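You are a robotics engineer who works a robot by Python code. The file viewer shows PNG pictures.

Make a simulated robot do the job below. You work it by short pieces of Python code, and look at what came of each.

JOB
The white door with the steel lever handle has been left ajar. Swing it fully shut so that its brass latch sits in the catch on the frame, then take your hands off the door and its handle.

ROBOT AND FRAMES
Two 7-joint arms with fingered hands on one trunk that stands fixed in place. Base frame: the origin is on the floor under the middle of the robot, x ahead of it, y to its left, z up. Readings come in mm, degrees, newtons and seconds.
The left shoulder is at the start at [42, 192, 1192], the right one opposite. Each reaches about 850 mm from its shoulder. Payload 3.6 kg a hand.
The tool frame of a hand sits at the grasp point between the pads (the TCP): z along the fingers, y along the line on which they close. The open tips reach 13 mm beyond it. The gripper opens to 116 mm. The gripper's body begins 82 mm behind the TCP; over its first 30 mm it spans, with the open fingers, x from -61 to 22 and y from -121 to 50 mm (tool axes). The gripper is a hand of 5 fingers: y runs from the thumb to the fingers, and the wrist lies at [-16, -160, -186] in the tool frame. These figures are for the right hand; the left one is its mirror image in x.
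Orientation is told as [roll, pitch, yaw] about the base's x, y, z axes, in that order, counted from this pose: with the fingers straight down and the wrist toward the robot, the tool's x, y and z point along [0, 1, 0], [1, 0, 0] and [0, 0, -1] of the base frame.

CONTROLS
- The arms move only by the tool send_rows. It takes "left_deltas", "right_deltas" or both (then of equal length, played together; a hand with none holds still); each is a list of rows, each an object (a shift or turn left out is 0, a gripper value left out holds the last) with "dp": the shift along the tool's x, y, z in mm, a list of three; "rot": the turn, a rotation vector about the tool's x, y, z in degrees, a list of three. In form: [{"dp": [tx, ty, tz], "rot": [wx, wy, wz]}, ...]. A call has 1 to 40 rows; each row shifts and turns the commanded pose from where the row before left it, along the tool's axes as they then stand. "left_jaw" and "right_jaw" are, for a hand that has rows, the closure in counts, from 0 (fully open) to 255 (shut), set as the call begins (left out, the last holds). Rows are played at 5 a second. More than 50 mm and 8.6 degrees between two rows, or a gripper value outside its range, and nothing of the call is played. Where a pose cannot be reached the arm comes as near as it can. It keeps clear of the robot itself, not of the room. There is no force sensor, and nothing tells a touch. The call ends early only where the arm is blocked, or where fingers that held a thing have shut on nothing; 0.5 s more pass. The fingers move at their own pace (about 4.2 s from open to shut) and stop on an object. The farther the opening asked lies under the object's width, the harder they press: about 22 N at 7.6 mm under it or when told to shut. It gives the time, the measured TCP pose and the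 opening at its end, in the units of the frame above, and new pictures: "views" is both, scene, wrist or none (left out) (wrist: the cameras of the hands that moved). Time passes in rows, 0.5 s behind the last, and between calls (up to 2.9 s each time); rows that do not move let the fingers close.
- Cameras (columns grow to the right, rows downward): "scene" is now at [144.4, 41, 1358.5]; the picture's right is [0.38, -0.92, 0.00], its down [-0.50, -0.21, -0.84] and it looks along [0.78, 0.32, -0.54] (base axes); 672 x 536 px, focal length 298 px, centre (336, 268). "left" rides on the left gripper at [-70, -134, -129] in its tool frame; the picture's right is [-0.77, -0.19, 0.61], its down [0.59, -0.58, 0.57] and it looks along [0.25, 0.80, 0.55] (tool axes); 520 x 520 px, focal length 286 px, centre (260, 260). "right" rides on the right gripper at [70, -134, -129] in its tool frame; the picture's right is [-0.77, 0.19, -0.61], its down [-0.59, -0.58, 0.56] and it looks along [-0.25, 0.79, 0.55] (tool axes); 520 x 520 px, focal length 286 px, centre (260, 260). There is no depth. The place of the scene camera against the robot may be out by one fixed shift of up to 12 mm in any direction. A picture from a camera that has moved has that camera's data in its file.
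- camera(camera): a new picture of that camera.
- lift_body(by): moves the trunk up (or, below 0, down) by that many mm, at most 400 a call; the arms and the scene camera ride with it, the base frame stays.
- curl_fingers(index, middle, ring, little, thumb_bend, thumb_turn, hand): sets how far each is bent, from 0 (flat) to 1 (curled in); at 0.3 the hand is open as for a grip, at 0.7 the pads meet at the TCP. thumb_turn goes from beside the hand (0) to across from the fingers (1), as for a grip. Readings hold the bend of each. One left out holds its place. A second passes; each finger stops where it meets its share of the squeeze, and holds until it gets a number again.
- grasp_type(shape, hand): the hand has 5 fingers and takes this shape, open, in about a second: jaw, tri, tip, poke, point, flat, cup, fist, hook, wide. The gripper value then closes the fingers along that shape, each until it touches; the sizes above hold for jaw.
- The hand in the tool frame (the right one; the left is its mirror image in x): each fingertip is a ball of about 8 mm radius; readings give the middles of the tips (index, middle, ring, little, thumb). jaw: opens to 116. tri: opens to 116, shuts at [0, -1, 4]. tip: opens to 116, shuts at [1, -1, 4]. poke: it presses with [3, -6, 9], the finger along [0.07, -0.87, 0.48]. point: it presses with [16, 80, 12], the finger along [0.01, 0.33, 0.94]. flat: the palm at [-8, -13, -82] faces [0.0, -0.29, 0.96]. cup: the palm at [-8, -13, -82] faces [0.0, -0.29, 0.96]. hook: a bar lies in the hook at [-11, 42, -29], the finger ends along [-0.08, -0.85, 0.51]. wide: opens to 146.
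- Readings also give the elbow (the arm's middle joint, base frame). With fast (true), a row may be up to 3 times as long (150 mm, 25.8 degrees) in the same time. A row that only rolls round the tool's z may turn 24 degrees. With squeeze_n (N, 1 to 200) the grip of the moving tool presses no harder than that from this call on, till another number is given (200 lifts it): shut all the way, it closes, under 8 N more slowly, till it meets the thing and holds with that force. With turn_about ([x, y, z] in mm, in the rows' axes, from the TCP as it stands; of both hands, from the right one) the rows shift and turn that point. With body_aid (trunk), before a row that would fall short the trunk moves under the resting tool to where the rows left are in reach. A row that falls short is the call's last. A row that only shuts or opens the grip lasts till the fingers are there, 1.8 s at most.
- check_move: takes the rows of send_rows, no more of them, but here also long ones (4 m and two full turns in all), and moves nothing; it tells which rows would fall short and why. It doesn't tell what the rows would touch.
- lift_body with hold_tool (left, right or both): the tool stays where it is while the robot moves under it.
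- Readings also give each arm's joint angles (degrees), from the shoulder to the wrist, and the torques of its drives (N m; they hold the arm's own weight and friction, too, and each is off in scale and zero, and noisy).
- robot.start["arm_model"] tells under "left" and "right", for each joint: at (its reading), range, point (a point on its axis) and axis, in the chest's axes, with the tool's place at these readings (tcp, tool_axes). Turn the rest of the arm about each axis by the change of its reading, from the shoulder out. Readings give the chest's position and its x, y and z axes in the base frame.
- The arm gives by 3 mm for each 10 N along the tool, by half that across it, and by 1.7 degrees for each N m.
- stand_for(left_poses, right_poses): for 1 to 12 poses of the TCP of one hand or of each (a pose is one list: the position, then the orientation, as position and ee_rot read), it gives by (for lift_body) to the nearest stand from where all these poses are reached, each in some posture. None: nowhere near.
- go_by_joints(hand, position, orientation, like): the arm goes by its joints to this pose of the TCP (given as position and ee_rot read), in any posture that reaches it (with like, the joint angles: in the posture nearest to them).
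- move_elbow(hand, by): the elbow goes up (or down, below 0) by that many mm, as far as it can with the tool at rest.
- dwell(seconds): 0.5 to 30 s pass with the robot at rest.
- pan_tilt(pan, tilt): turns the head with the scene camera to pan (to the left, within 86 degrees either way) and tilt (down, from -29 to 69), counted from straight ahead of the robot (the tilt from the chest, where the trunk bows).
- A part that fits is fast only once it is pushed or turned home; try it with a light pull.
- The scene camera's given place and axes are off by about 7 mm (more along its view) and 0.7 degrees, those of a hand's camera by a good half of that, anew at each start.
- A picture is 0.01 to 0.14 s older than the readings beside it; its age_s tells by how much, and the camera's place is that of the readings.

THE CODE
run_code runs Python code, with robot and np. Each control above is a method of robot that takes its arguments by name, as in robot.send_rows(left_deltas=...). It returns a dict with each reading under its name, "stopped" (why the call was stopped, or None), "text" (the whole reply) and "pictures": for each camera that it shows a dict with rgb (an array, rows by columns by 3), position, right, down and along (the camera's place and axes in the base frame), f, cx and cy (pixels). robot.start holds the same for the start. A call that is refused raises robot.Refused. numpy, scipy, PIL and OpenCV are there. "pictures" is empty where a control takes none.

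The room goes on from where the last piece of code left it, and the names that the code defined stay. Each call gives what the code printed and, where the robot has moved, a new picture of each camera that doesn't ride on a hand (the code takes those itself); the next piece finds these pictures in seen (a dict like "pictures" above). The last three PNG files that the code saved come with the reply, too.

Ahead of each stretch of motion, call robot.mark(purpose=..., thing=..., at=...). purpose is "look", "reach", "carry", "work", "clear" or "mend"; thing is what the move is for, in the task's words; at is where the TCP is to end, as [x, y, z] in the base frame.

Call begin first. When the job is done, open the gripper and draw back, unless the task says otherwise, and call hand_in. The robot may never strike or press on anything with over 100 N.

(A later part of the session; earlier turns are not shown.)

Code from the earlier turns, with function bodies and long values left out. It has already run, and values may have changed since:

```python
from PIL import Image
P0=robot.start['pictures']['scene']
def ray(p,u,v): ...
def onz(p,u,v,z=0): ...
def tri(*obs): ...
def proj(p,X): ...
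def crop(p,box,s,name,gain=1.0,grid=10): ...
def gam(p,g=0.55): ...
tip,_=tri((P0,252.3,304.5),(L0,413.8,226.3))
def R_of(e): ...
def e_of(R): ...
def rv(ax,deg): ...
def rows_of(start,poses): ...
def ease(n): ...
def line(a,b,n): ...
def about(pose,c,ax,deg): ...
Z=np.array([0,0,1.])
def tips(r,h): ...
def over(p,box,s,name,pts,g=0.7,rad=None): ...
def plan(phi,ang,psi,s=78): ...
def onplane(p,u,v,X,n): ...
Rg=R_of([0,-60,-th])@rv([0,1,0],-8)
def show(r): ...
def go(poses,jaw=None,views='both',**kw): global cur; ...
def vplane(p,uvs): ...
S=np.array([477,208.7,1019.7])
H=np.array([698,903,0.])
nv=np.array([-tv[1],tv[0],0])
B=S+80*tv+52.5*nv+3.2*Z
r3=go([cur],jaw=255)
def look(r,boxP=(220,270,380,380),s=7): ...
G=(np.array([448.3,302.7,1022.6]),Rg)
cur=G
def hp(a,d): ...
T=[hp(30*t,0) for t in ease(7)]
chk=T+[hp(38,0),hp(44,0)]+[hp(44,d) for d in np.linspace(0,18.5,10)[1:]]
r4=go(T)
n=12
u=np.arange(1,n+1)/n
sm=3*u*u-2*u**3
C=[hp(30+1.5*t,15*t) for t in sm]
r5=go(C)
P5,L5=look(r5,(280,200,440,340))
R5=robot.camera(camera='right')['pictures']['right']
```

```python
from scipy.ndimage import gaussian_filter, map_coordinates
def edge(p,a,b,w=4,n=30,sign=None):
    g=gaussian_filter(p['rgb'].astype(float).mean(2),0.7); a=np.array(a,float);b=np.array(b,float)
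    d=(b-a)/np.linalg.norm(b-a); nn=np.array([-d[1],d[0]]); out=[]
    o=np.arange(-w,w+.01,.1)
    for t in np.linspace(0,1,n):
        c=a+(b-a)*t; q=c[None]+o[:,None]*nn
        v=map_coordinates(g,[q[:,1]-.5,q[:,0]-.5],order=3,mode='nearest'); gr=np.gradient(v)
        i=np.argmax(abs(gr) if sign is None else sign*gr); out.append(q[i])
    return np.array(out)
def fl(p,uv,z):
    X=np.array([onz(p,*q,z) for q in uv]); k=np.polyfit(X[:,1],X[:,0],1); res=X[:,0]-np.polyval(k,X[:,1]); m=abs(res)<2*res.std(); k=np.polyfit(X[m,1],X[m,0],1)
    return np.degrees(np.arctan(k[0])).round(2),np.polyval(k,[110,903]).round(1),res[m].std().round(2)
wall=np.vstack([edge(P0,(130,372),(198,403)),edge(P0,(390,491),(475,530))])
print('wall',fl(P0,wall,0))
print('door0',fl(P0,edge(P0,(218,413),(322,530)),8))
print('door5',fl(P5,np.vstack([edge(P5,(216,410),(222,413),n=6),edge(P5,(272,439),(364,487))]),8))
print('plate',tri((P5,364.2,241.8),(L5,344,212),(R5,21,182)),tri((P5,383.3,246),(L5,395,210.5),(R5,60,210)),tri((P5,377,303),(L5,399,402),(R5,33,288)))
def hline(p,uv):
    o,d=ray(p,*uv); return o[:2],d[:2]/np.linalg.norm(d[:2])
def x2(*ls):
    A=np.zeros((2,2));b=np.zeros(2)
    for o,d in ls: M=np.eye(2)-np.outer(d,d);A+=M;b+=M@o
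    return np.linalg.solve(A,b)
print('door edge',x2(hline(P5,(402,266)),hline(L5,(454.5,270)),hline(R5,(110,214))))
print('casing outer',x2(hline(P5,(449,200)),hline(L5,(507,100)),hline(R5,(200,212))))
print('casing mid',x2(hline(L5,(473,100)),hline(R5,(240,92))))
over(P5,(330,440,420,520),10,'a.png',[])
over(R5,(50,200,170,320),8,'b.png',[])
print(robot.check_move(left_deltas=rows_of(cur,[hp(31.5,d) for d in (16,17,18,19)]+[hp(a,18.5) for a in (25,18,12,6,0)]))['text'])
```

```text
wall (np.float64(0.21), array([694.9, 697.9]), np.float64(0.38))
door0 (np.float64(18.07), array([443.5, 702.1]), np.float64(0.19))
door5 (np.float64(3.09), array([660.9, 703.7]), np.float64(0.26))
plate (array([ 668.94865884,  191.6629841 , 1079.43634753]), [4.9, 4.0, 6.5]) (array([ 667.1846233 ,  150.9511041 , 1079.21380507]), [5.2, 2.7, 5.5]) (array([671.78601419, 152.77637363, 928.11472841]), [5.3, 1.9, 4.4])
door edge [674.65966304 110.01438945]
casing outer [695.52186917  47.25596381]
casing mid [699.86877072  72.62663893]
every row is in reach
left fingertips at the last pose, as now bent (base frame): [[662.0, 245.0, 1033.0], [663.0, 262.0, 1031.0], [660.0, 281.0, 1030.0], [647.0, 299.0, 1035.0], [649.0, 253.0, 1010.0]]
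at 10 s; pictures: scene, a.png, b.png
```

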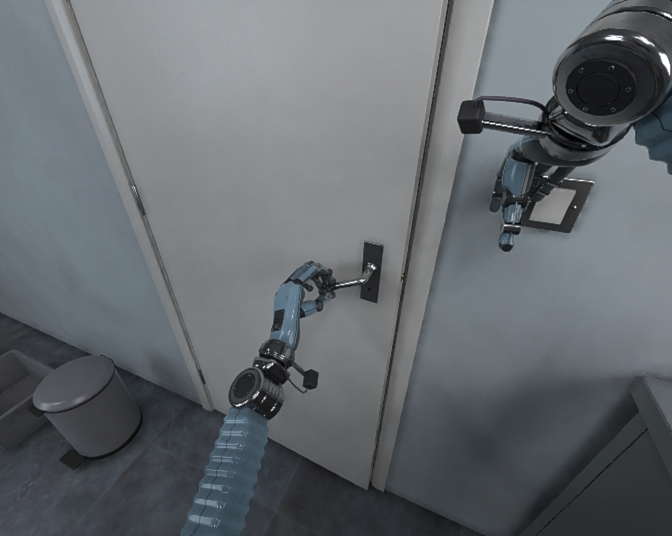

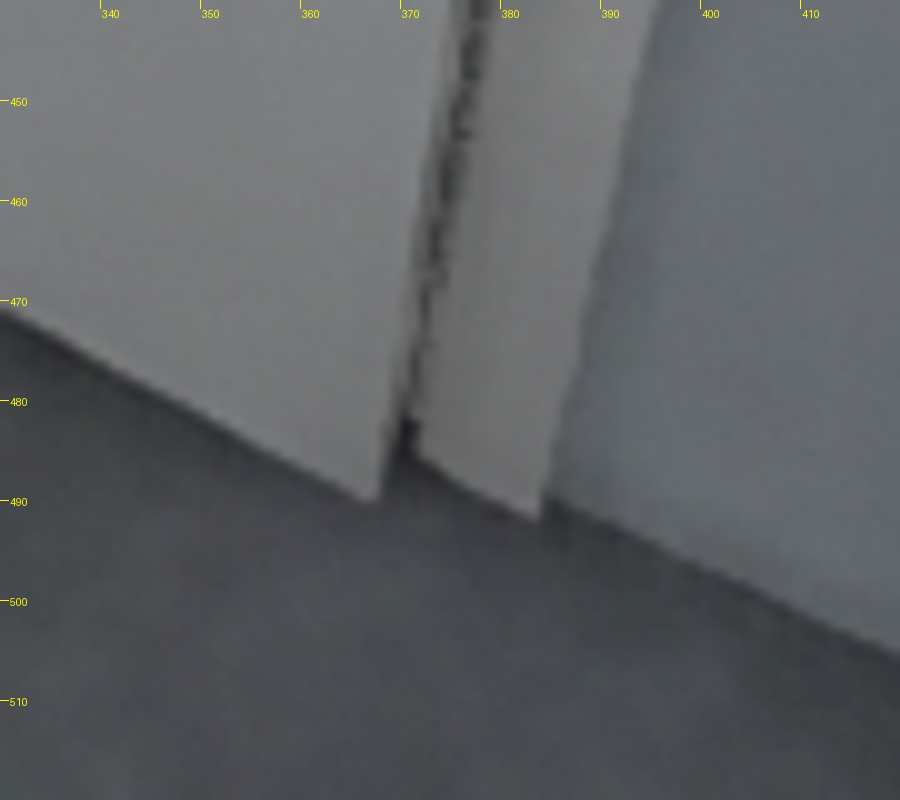

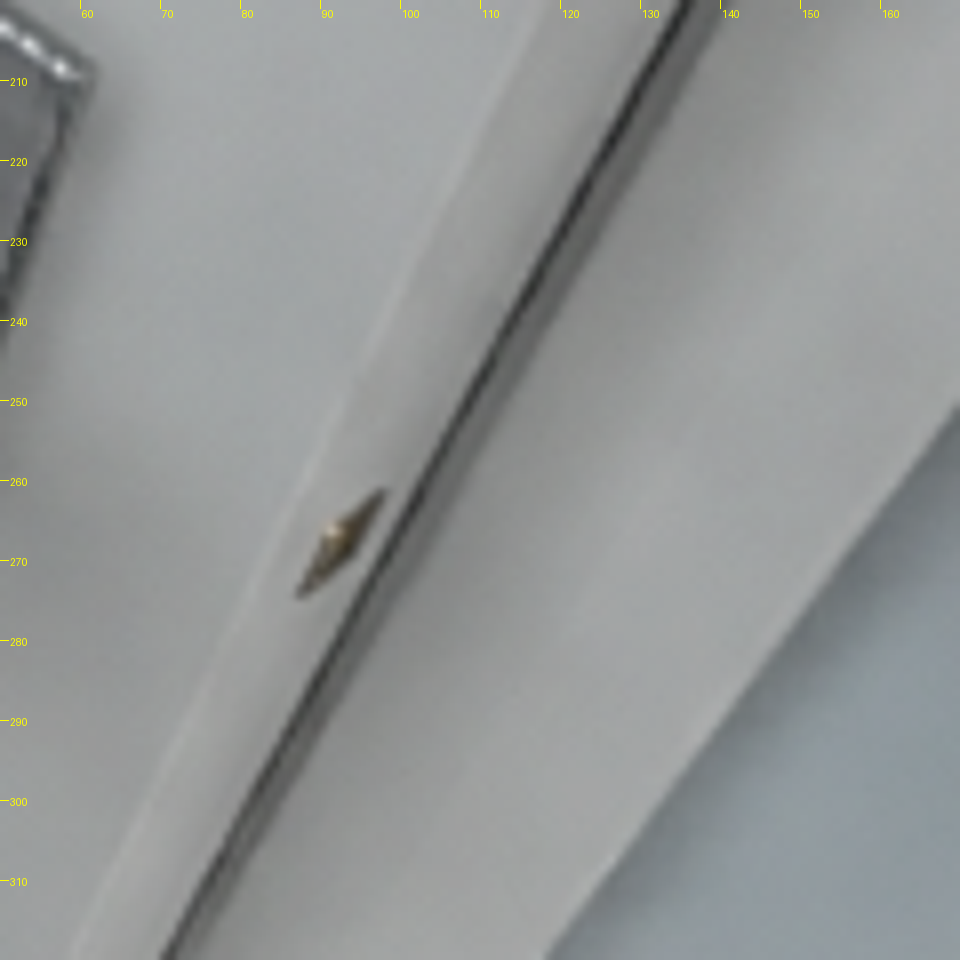

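```python
u=np.arange(1,7)/6; sm=1-(1-u)**1.6
robot.mark(purpose='work',thing='white door',at=hp(32,18.2)[0].tolist())
r6=go([hp(31.5+0.5*min(1,2*t),15+3.2*t) for t in sm])
def look2(r):
    P,L=look(r,(280,200,440,340))
    over(L,(0,0,520,520),2,'a.png',[])
    R=robot.camera(camera='right')['pictures']['right']; over(R,(0,120,260,380),4,'c.png',[])
    print('wall',fl(P,np.vstack([edge(P,(130,372),(198,403)),edge(P,(390,491),(475,530))]),0))
    return P,L,R
P6,L6,R6=look2(r6)
print('door',fl(P6,np.vstack([edge(P6,(216,409.5),(226,414),n=8),edge(P6,(280,438),(366,477))]),8))
```

```text
stopped None
t 12.0
left_position [645.3, 244.6, 982.6]
left_ee_rot [-59.7, -47.2, 42.8]
left_opening 8.6
left_bend [0.67, 0.68, 0.7, 0.71, 0.66, 1.0]
left_fingertips [[-8.8, 11.7, 5.2], [9.8, 10.6, 4.6], [26.9, 9.1, -0.2], [42.9, 6.6, -15.4], [0.4, -14.5, 3.3]]
left_joint angles [15.1, -1.8, 18.0, 93.5, 124.2, -10.8, -88.3]
left_joint torques [14.67, 2.19, -0.52, 3.79, -0.34, -0.05, -0.03]
left_elbow [129.7, 186.6, 889.4]
right_position [595.3, -29.4, 1191.0]
chest position [24.8, -0.5, 1192.6]
cmd [648.4 244.  979.4] [-59.6 -47.5  42.7] err [-3.1  0.6  3.2]
wall (np.float64(0.22), array([695.1, 698.1]), np.float64(0.39))
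door (np.float64(0.22), array([701.4, 704.4]), np.float64(0.36))
at 12 s; pictures: scene, b.png, a.png, c.png
```

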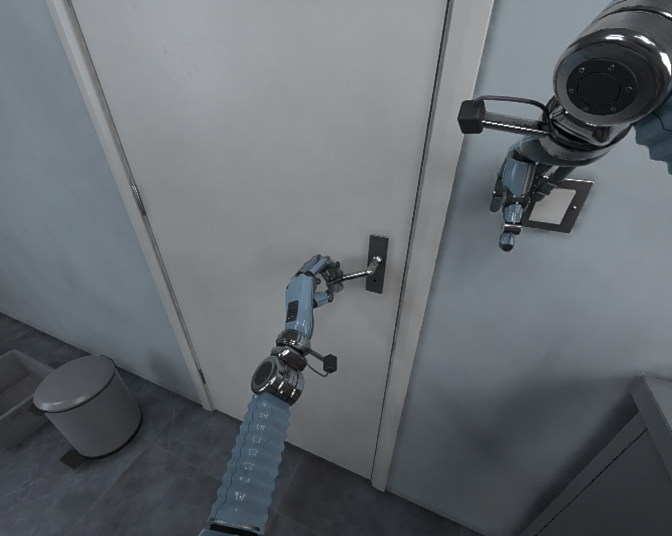

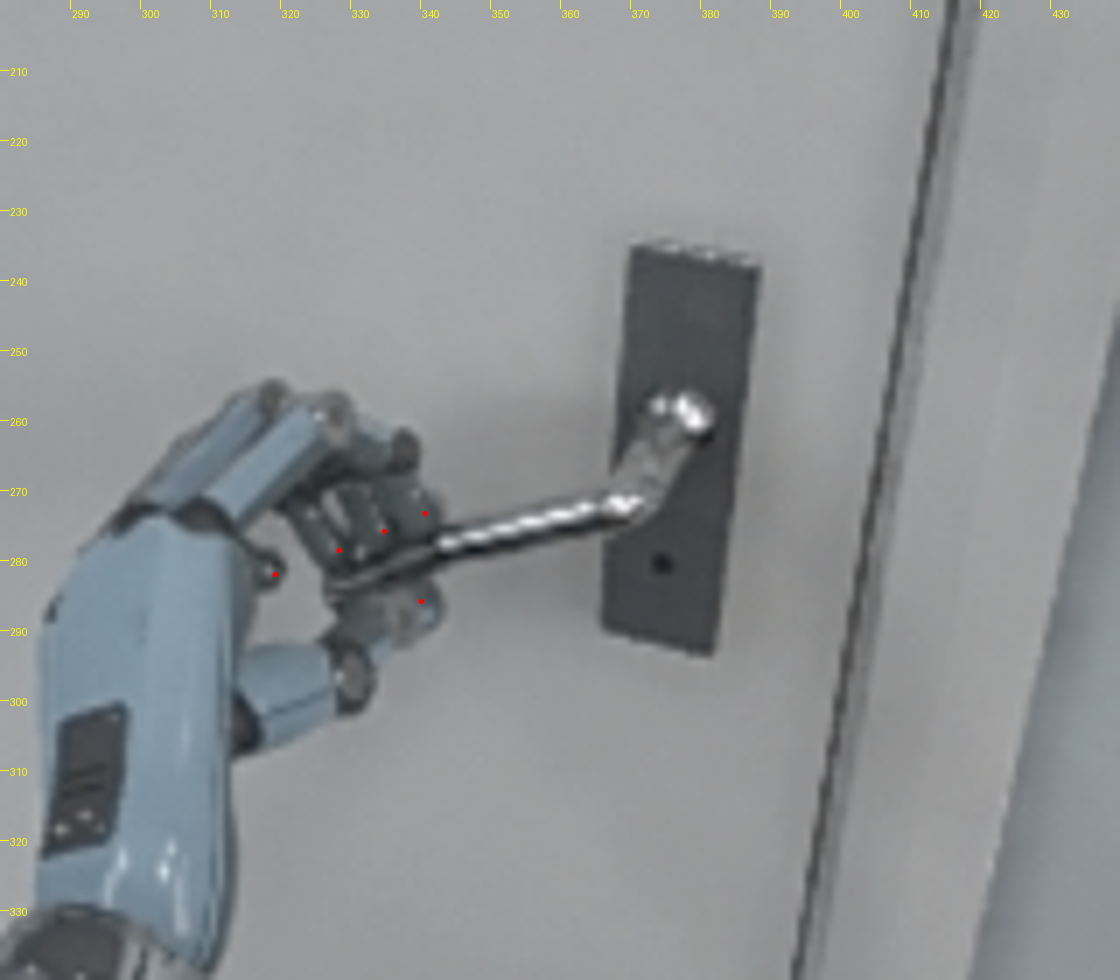

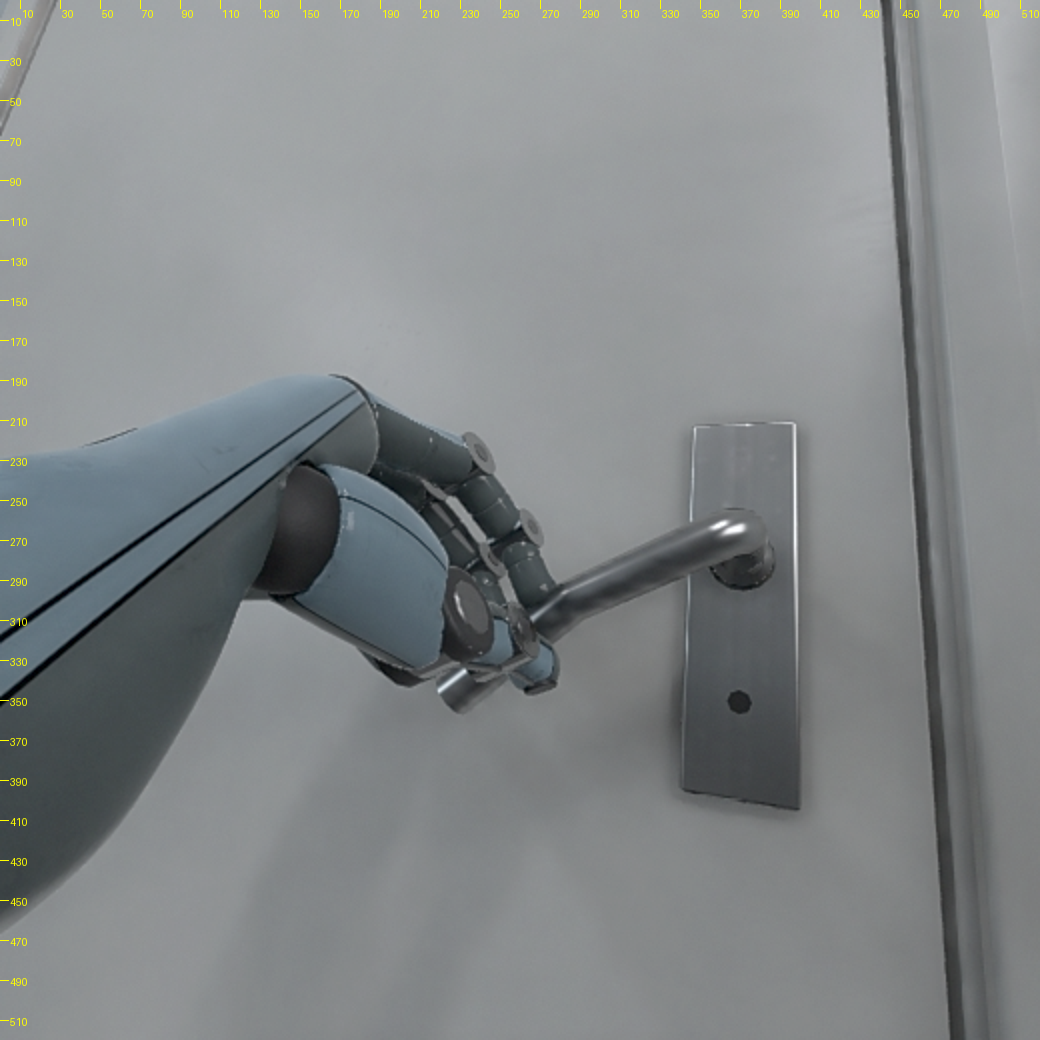

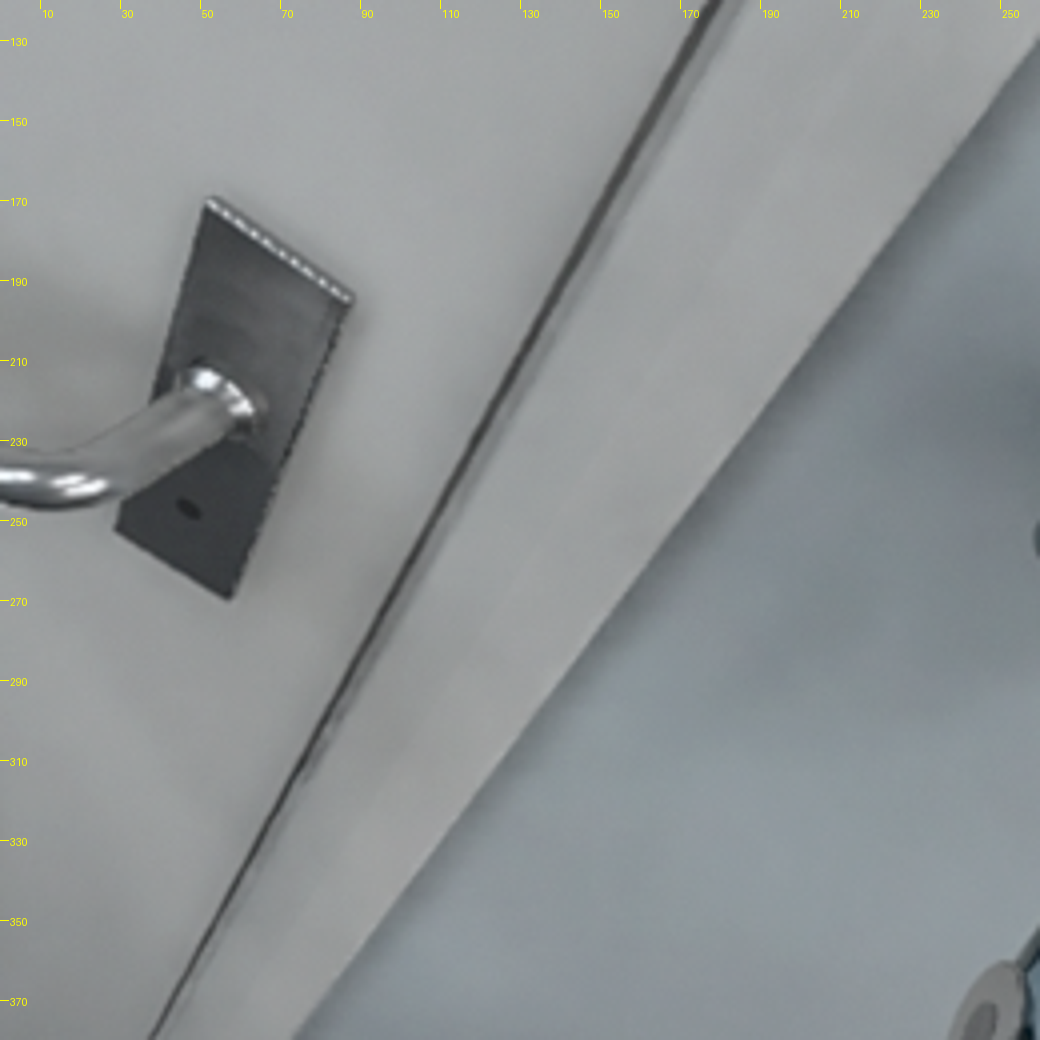

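```python
U=[hp(32*(1-t),18.2-0.05*t) for t in ease(7)]
robot.mark(purpose='work',thing='steel lever handle',at=U[-1][0].tolist())
r7=go(U)
P7,L7,R7=look2(r7)
def dang(P): return fl(P,np.vstack([edge(P,(290,442.5),(366,477))]),8)
print('door',dang(P6),dang(P7))
```

```text
stopped None
t 14.0
left_position [645.9, 252.0, 1023.9]
left_ee_rot [-7.7, -59.9, -0.2]
left_opening 8.6
left_bend [0.67, 0.68, 0.7, 0.71, 0.66, 1.0]
left_fingertips [[-8.8, 11.7, 5.2], [9.8, 10.6, 4.6], [26.9, 9.1, -0.2], [42.9, 6.6, -15.4], [-1.5, -15.2, 4.1]]
left_joint angles [13.4, 23.8, 2.2, 100.4, 113.2, 0.4, -84.5]
left_joint torques [15.35, 6.06, 5.23, 3.02, -0.23, 1.22, -0.04]
left_elbow [128.8, 317.4, 915.0]
right_position [595.6, -29.7, 1190.8]
chest position [25.3, -0.4, 1192.6]
cmd [ 647.7  254.8 1022.6] [ -8.  -60.   -0.2] err [-1.8 -2.8  1.3]
wall (np.float64(0.21), array([695. , 697.9]), np.float64(0.44))
door (np.float64(0.23), array([701.4, 704.6]), np.float64(0.36)) (np.float64(0.2), array([701.5, 704.3]), np.float64(0.28))
at 14 s; pictures: scene, b.png, a.png, c.png
```

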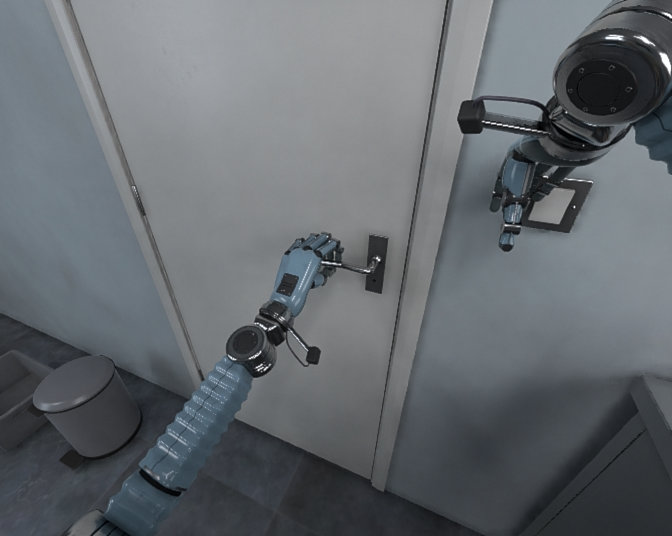

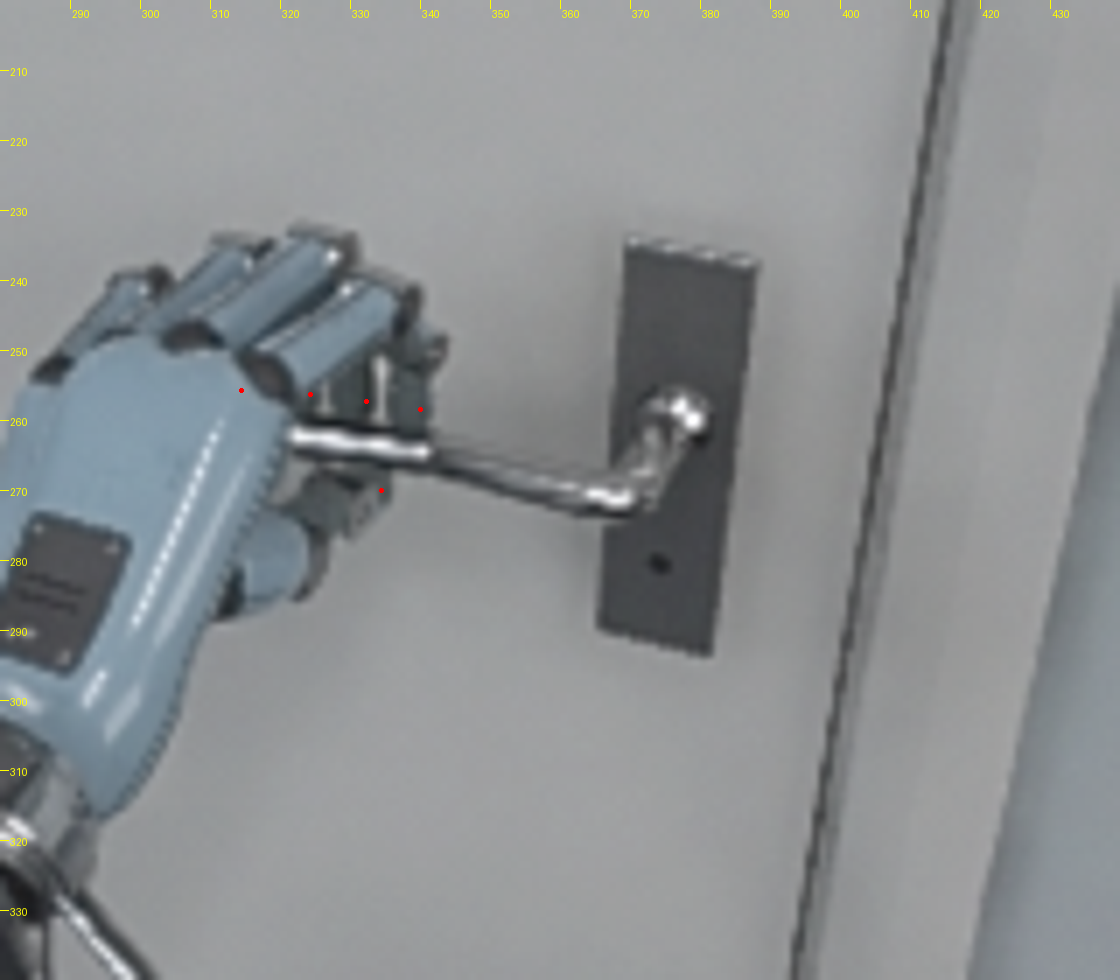

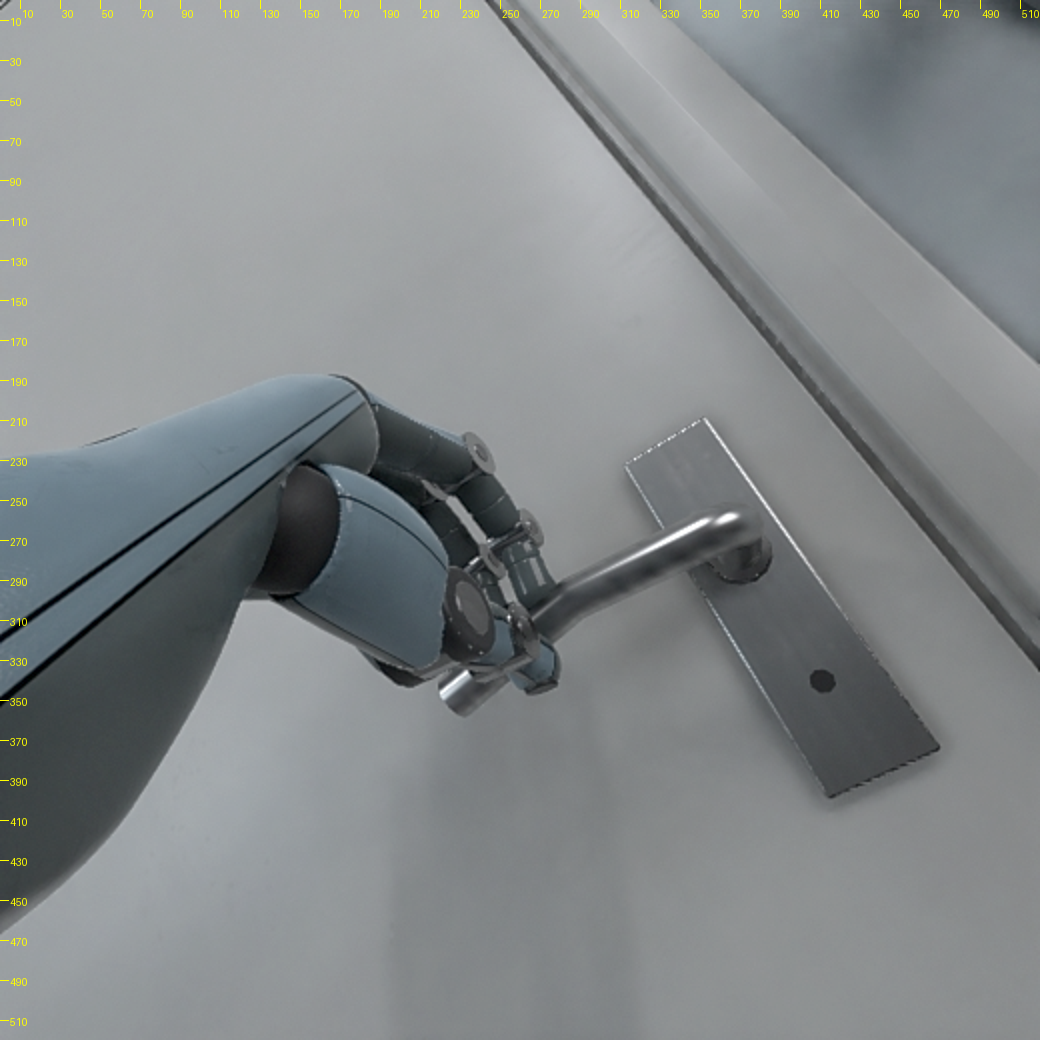

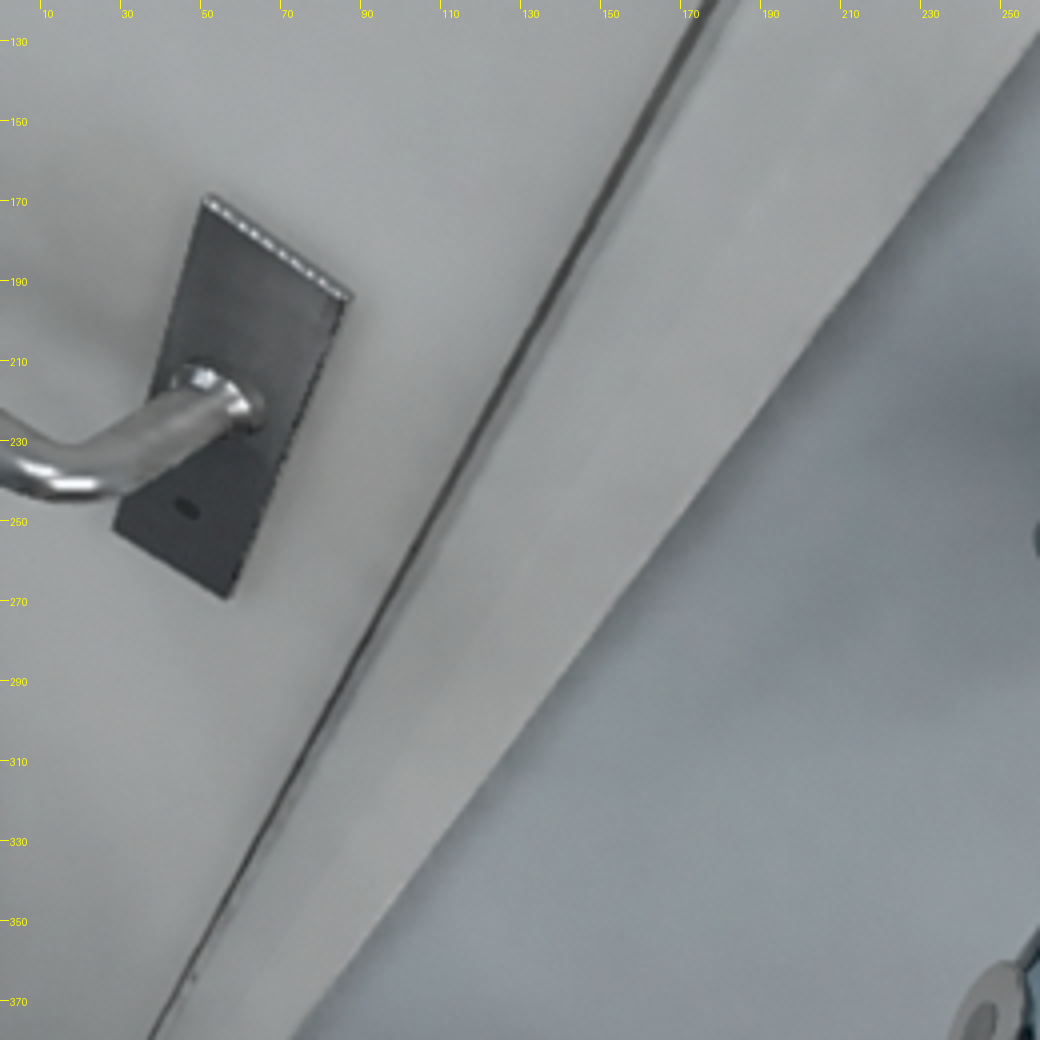

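```python
pl=[(cur[0]+np.array([-9.,-1,0.5])*t,cur[1]) for t in (0.35,0.7,1)]
robot.mark(purpose='work',thing='white door (light pull to check the latch)',at=pl[-1][0].tolist())
r8=go(pl)
P8,L8,R8=look2(r8)
print('door',dang(P7),dang(P8))
over(L8,(380,150,500,290),8,'b.png',[],g=0.6)
```

```text
stopped None
t 14.9
left_position [642.5, 252.1, 1024.1]
left_ee_rot [-8.0, -60.0, 0.1]
left_opening 8.6
left_bend [0.66, 0.68, 0.7, 0.71, 0.66, 1.0]
left_fingertips [[-9.7, 13.3, 6.0], [9.8, 10.6, 4.6], [26.9, 9.1, -0.2], [42.9, 6.6, -15.4], [-0.2, -14.5, 4.5]]
left_joint angles [12.5, 24.2, 1.8, 101.6, 113.1, 1.4, -84.2]
left_joint torques [10.13, 5.71, 3.18, 5.04, -0.16, -0.64, 0.13]
left_elbow [122.4, 315.2, 910.7]
right_position [598.0, -28.8, 1189.0]
chest position [27.6, -0.3, 1192.9]
cmd [ 638.7  253.8 1023.1] [ -8.  -60.   -0.2] err [ 3.8 -1.7  1. ]
wall (np.float64(0.21), array([694.9, 697.9]), np.float64(0.5))
door (np.float64(0.2), array([701.5, 704.3]), np.float64(0.28)) (np.float64(0.35), array([699.3, 704.1]), np.float64(0.28))
at 15 s; pictures: scene, a.png, c.png, b.png
```

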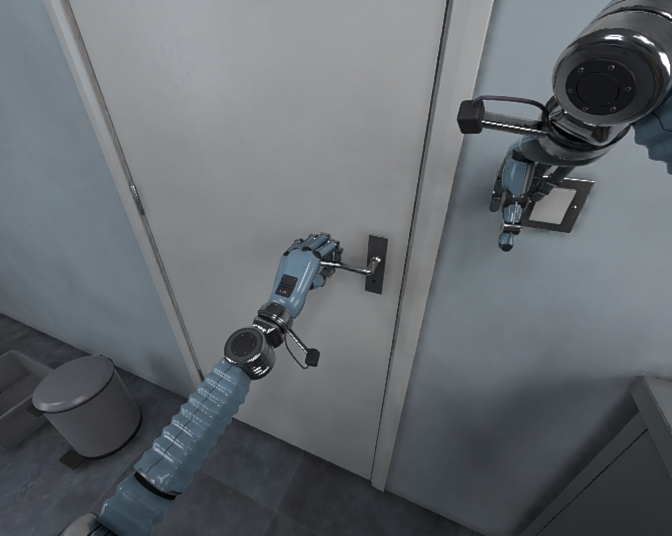

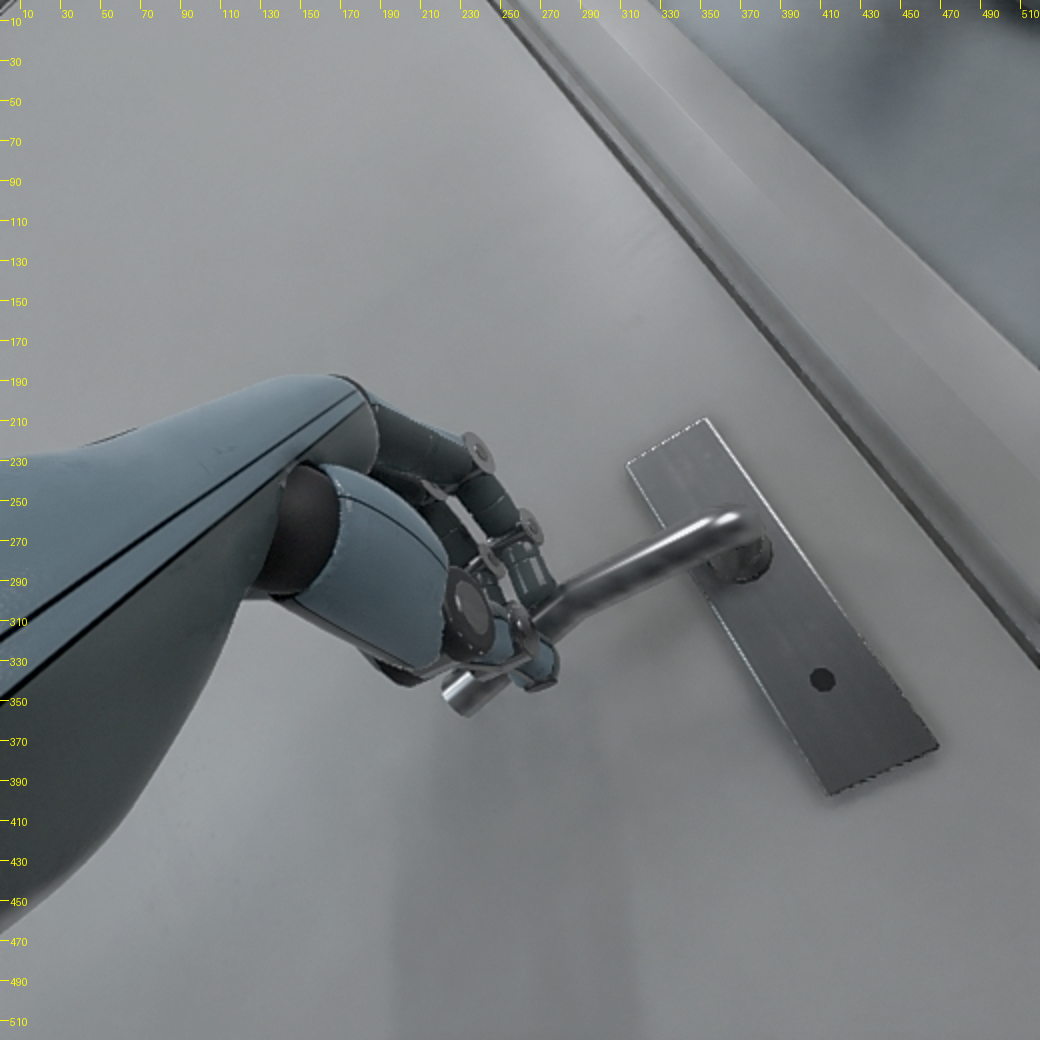

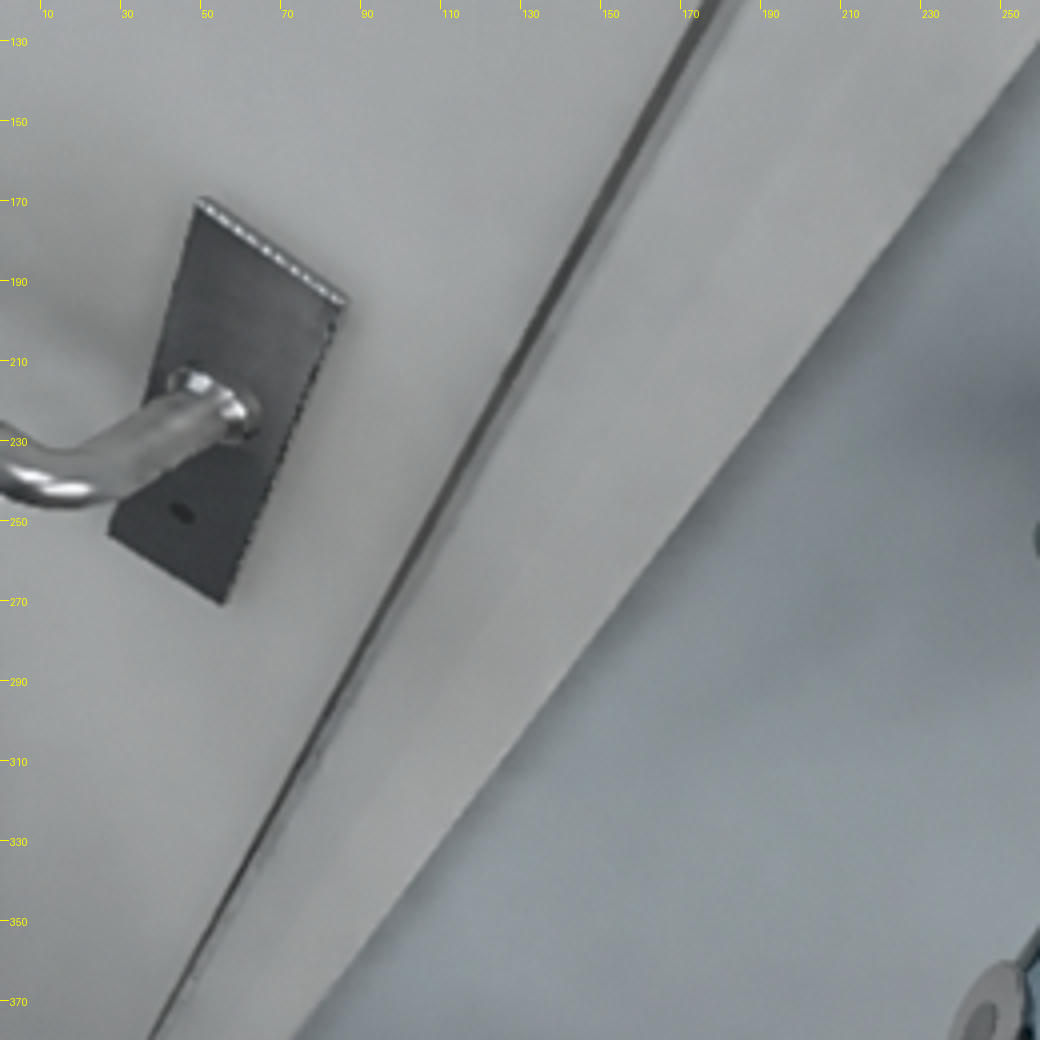

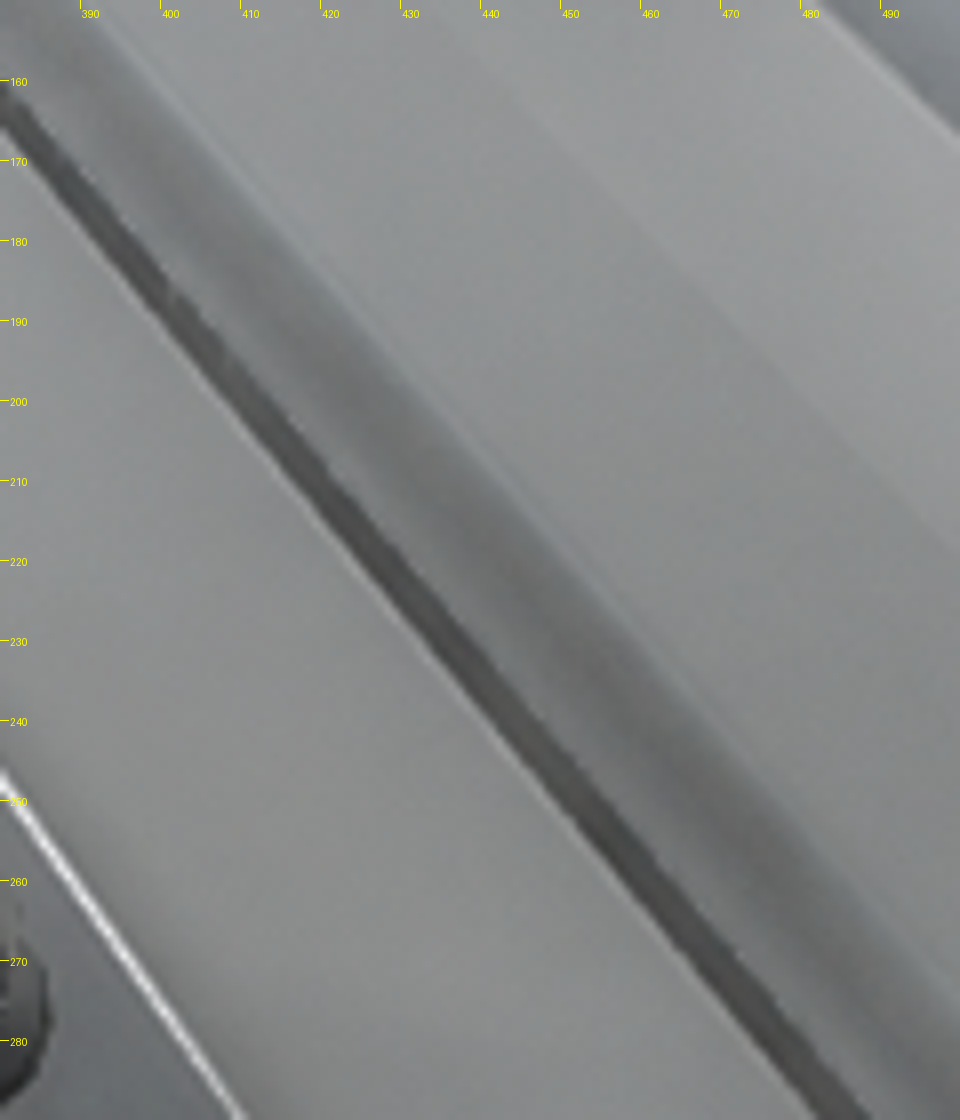

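```python
pl=[(cur[0]+np.array([-4.,0,0])*t,cur[1]) for t in (0.5,1)]
robot.mark(purpose='work',thing='white door (light pull to check the latch)',at=pl[-1][0].tolist())
r9=go(pl)
P9,L9,R9=look2(r9)
print('door',dang(P7),dang(P8),dang(P9))
def blob(p,u,v,w=6):
    g=p['rgb'].astype(float).mean(2)[v-w:v+w+1,u-w:u+w+1]; m=np.clip(np.median(g)-8-g,0,None); yy,xx=np.mgrid[v-w:v+w+1,u-w:u+w+1]
    return (m*xx).sum()/m.sum()+.5,(m*yy).sum()/m.sum()+.5
for R in (R6,R7,R8,R9):
    b=blob(R,46,248); print(np.round(b,2),onz(R,*b,965).round(1))
```

```text
stopped None
t 15.8
left_position [634.3, 255.2, 1024.4]
left_ee_rot [-7.9, -59.9, -0.2]
left_opening 9.7
left_bend [0.71, 0.71, 0.71, 0.71, 0.64, 1.0]
left_fingertips [[-7.8, 6.3, 3.0], [10.1, 4.7, 3.2], [26.7, 6.7, -1.4], [42.9, 6.6, -15.4], [-1.3, -3.9, 0.6]]
left_joint angles [11.4, 25.0, 1.4, 102.9, 113.4, 1.9, -83.7]
left_joint torques [13.94, 5.06, 4.01, 4.22, -0.26, -0.48, 0.09]
left_elbow [113.3, 322.8, 913.4]
right_position [597.5, -29.1, 1189.0]
chest position [26.4, -0.1, 1192.7]
cmd [ 634.7  253.8 1023.1] [ -8.  -60.   -0.2] err [-0.4  1.4  1.3]
wall (np.float64(0.23), array([695.1, 698.2]), np.float64(0.9))
door (np.float64(0.2), array([701.5, 704.3]), np.float64(0.28)) (np.float64(0.35), array([699.3, 704.1]), np.float64(0.28)) (np.float64(0.17), array([701.6, 704. ]), np.float64(0.3))
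[ 47.27 247.28] [709.7 168.9 965. ]
[ 46.71 247.1 ] [709.7 169.1 965. ]
[ 45.48 248.24] [705.6 167.8 965. ]
[ 46.91 247.74] [707.5 166.6 965. ]
at 17 s; pictures: scene, b.png, a.png, c.png
```

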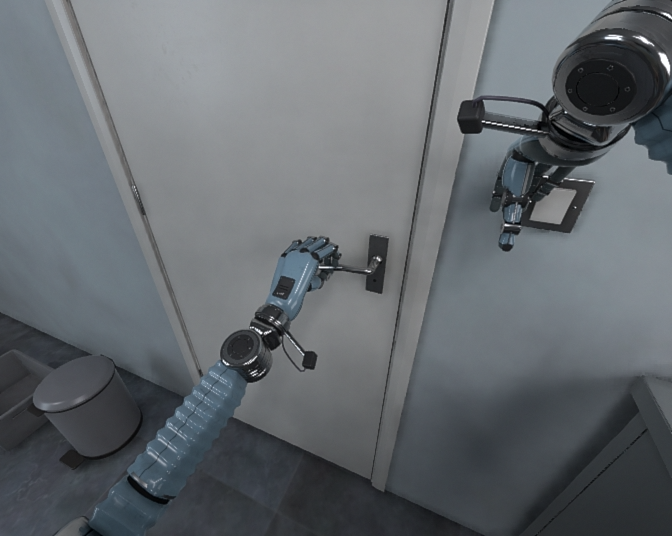

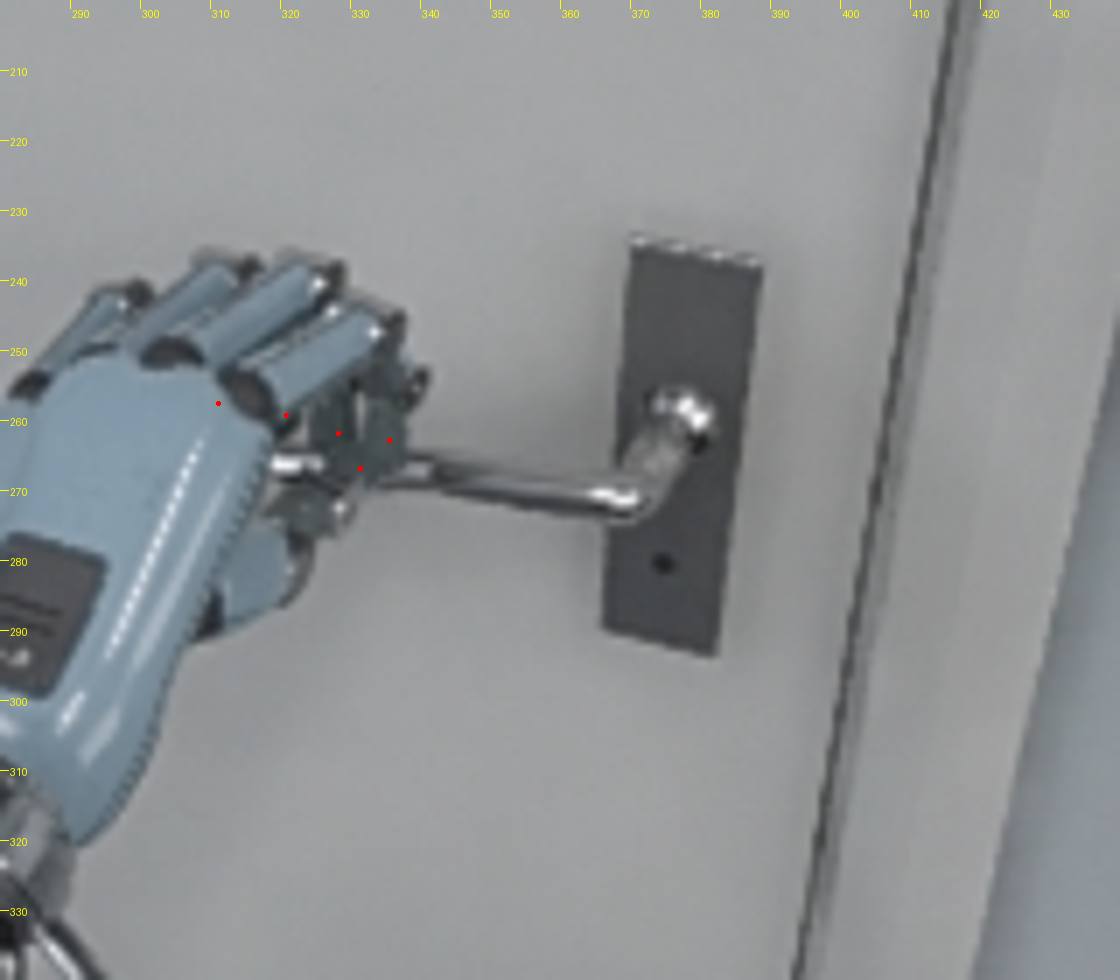

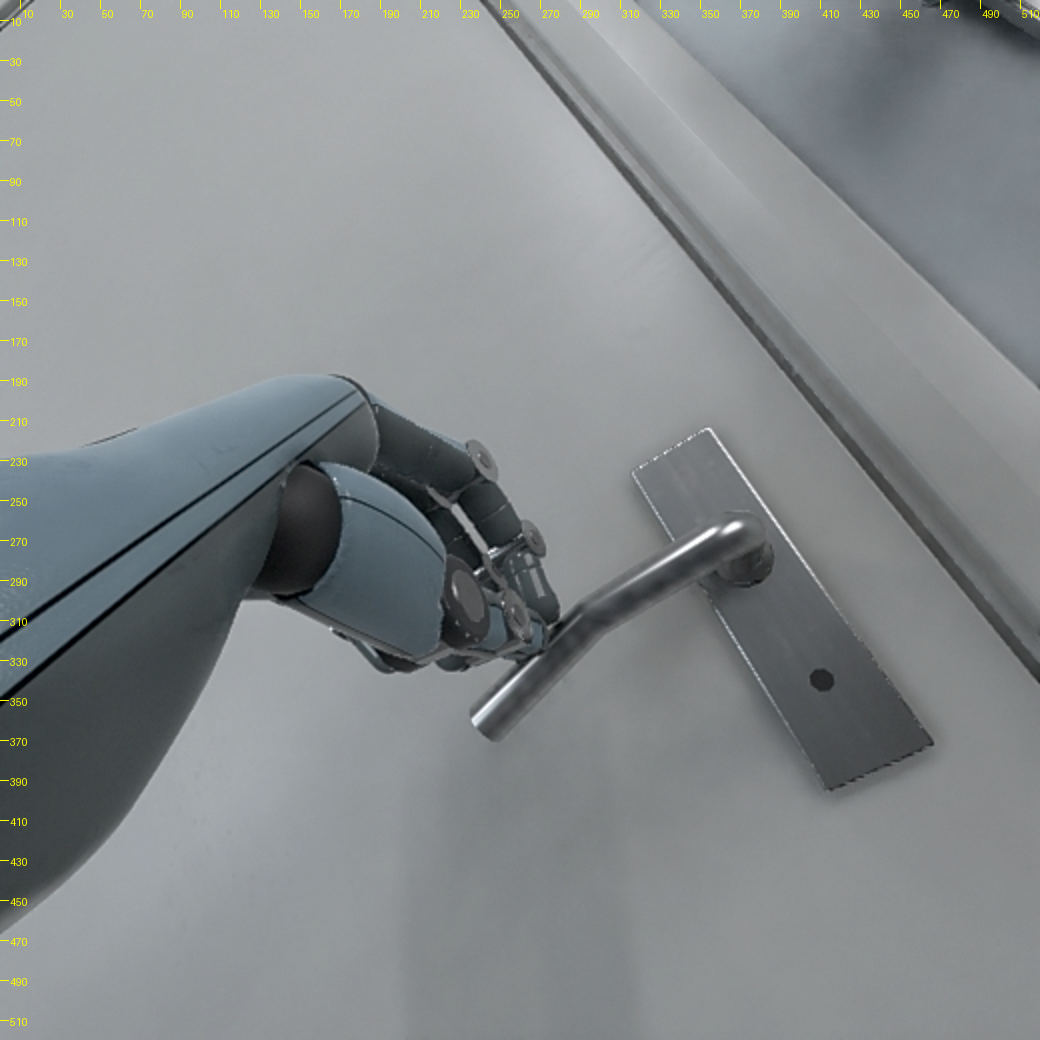

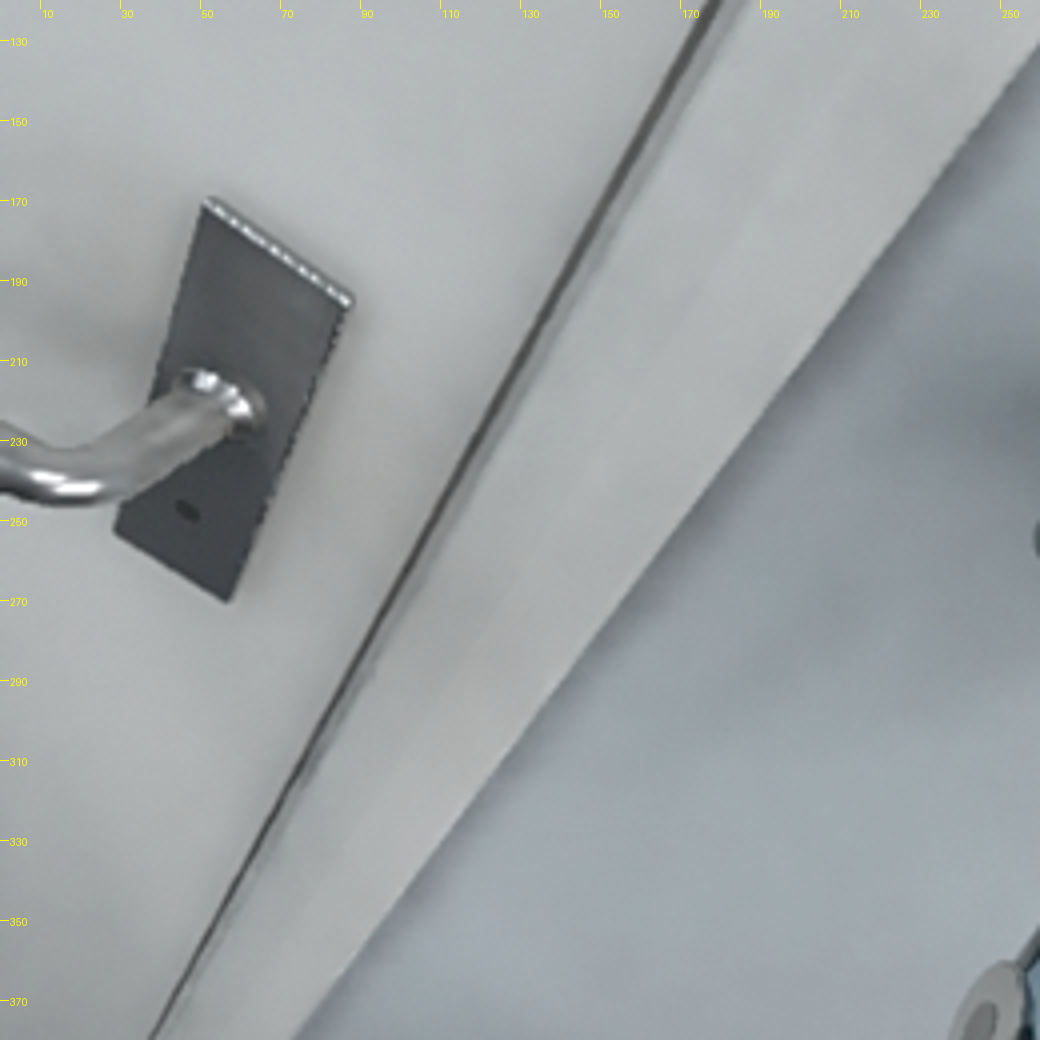

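```python
END=(cur[0]-150*Rg[:,2]@rv(Z,18.15).T,cur[1])
pl=line(cur,END,8)
print(END[0],robot.check_move(left_deltas=rows_of(cur,pl))['text'])
robot.mark(purpose='clear',thing='steel lever handle',at=END[0].tolist())
r10=go(pl,jaw=0)
P10,L10,R10=look2(r10)
print('door',dang(P7),dang(P10))
# the lever's rest place, carried round the hinge from the first pictures
pts=[about((X,np.eye(3)),H,Z,17.9)[0] for X in (tip,B,S)]
over(P10,(290,215,430,310),8,'b.png',pts)
a=np.hstack([P0['rgb'],P10['rgb']]); Image.fromarray(a).save('c.png')
```

```text
[ 506.13643559  274.99804914 1097.37010516] every row is in reach
left fingertips at the last pose, as now bent (base frame): [[508.0, 266.0, 1097.0], [511.0, 284.0, 1097.0], [513.0, 302.0, 1101.0], [502.0, 320.0, 1109.0], [503.0, 275.0, 1090.0]]
stopped None
t 18.9
left_position [506.7, 275.6, 1097.5]
left_ee_rot [-7.8, -59.9, -0.3]
left_opening 116.0
left_bend [0.3, 0.3, 0.3, 0.32, 0.3, 0.98]
left_fingertips [[-8.0, 65.8, 5.3], [10.2, 65.9, 5.5], [27.4, 65.7, -0.6], [44.6, 65.6, -18.6], [0.1, -66.8, 3.2]]
left_joint angles [-9.7, 48.0, 3.4, 132.9, 133.6, 20.5, -85.5]
left_joint torques [7.34, 7.57, 6.62, 3.33, -0.65, -0.21, 0.19]
left_elbow [9.5, 425.7, 985.7]
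right_position [597.2, -29.4, 1189.0]
chest position [26.6, 0.1, 1193.0]
cmd [ 506.1  275.  1097.4] [ -8.  -60.   -0.2] err [0.6 0.6 0.1]
wall (np.float64(0.07), array([694.2, 695.1]), np.float64(8.7))
door (np.float64(0.2), array([701.5, 704.3]), np.float64(0.28)) (np.float64(0.23), array([701.3, 704.5]), np.float64(0.34))
at 19 s; pictures: scene, a.png, b.png, c.png
```

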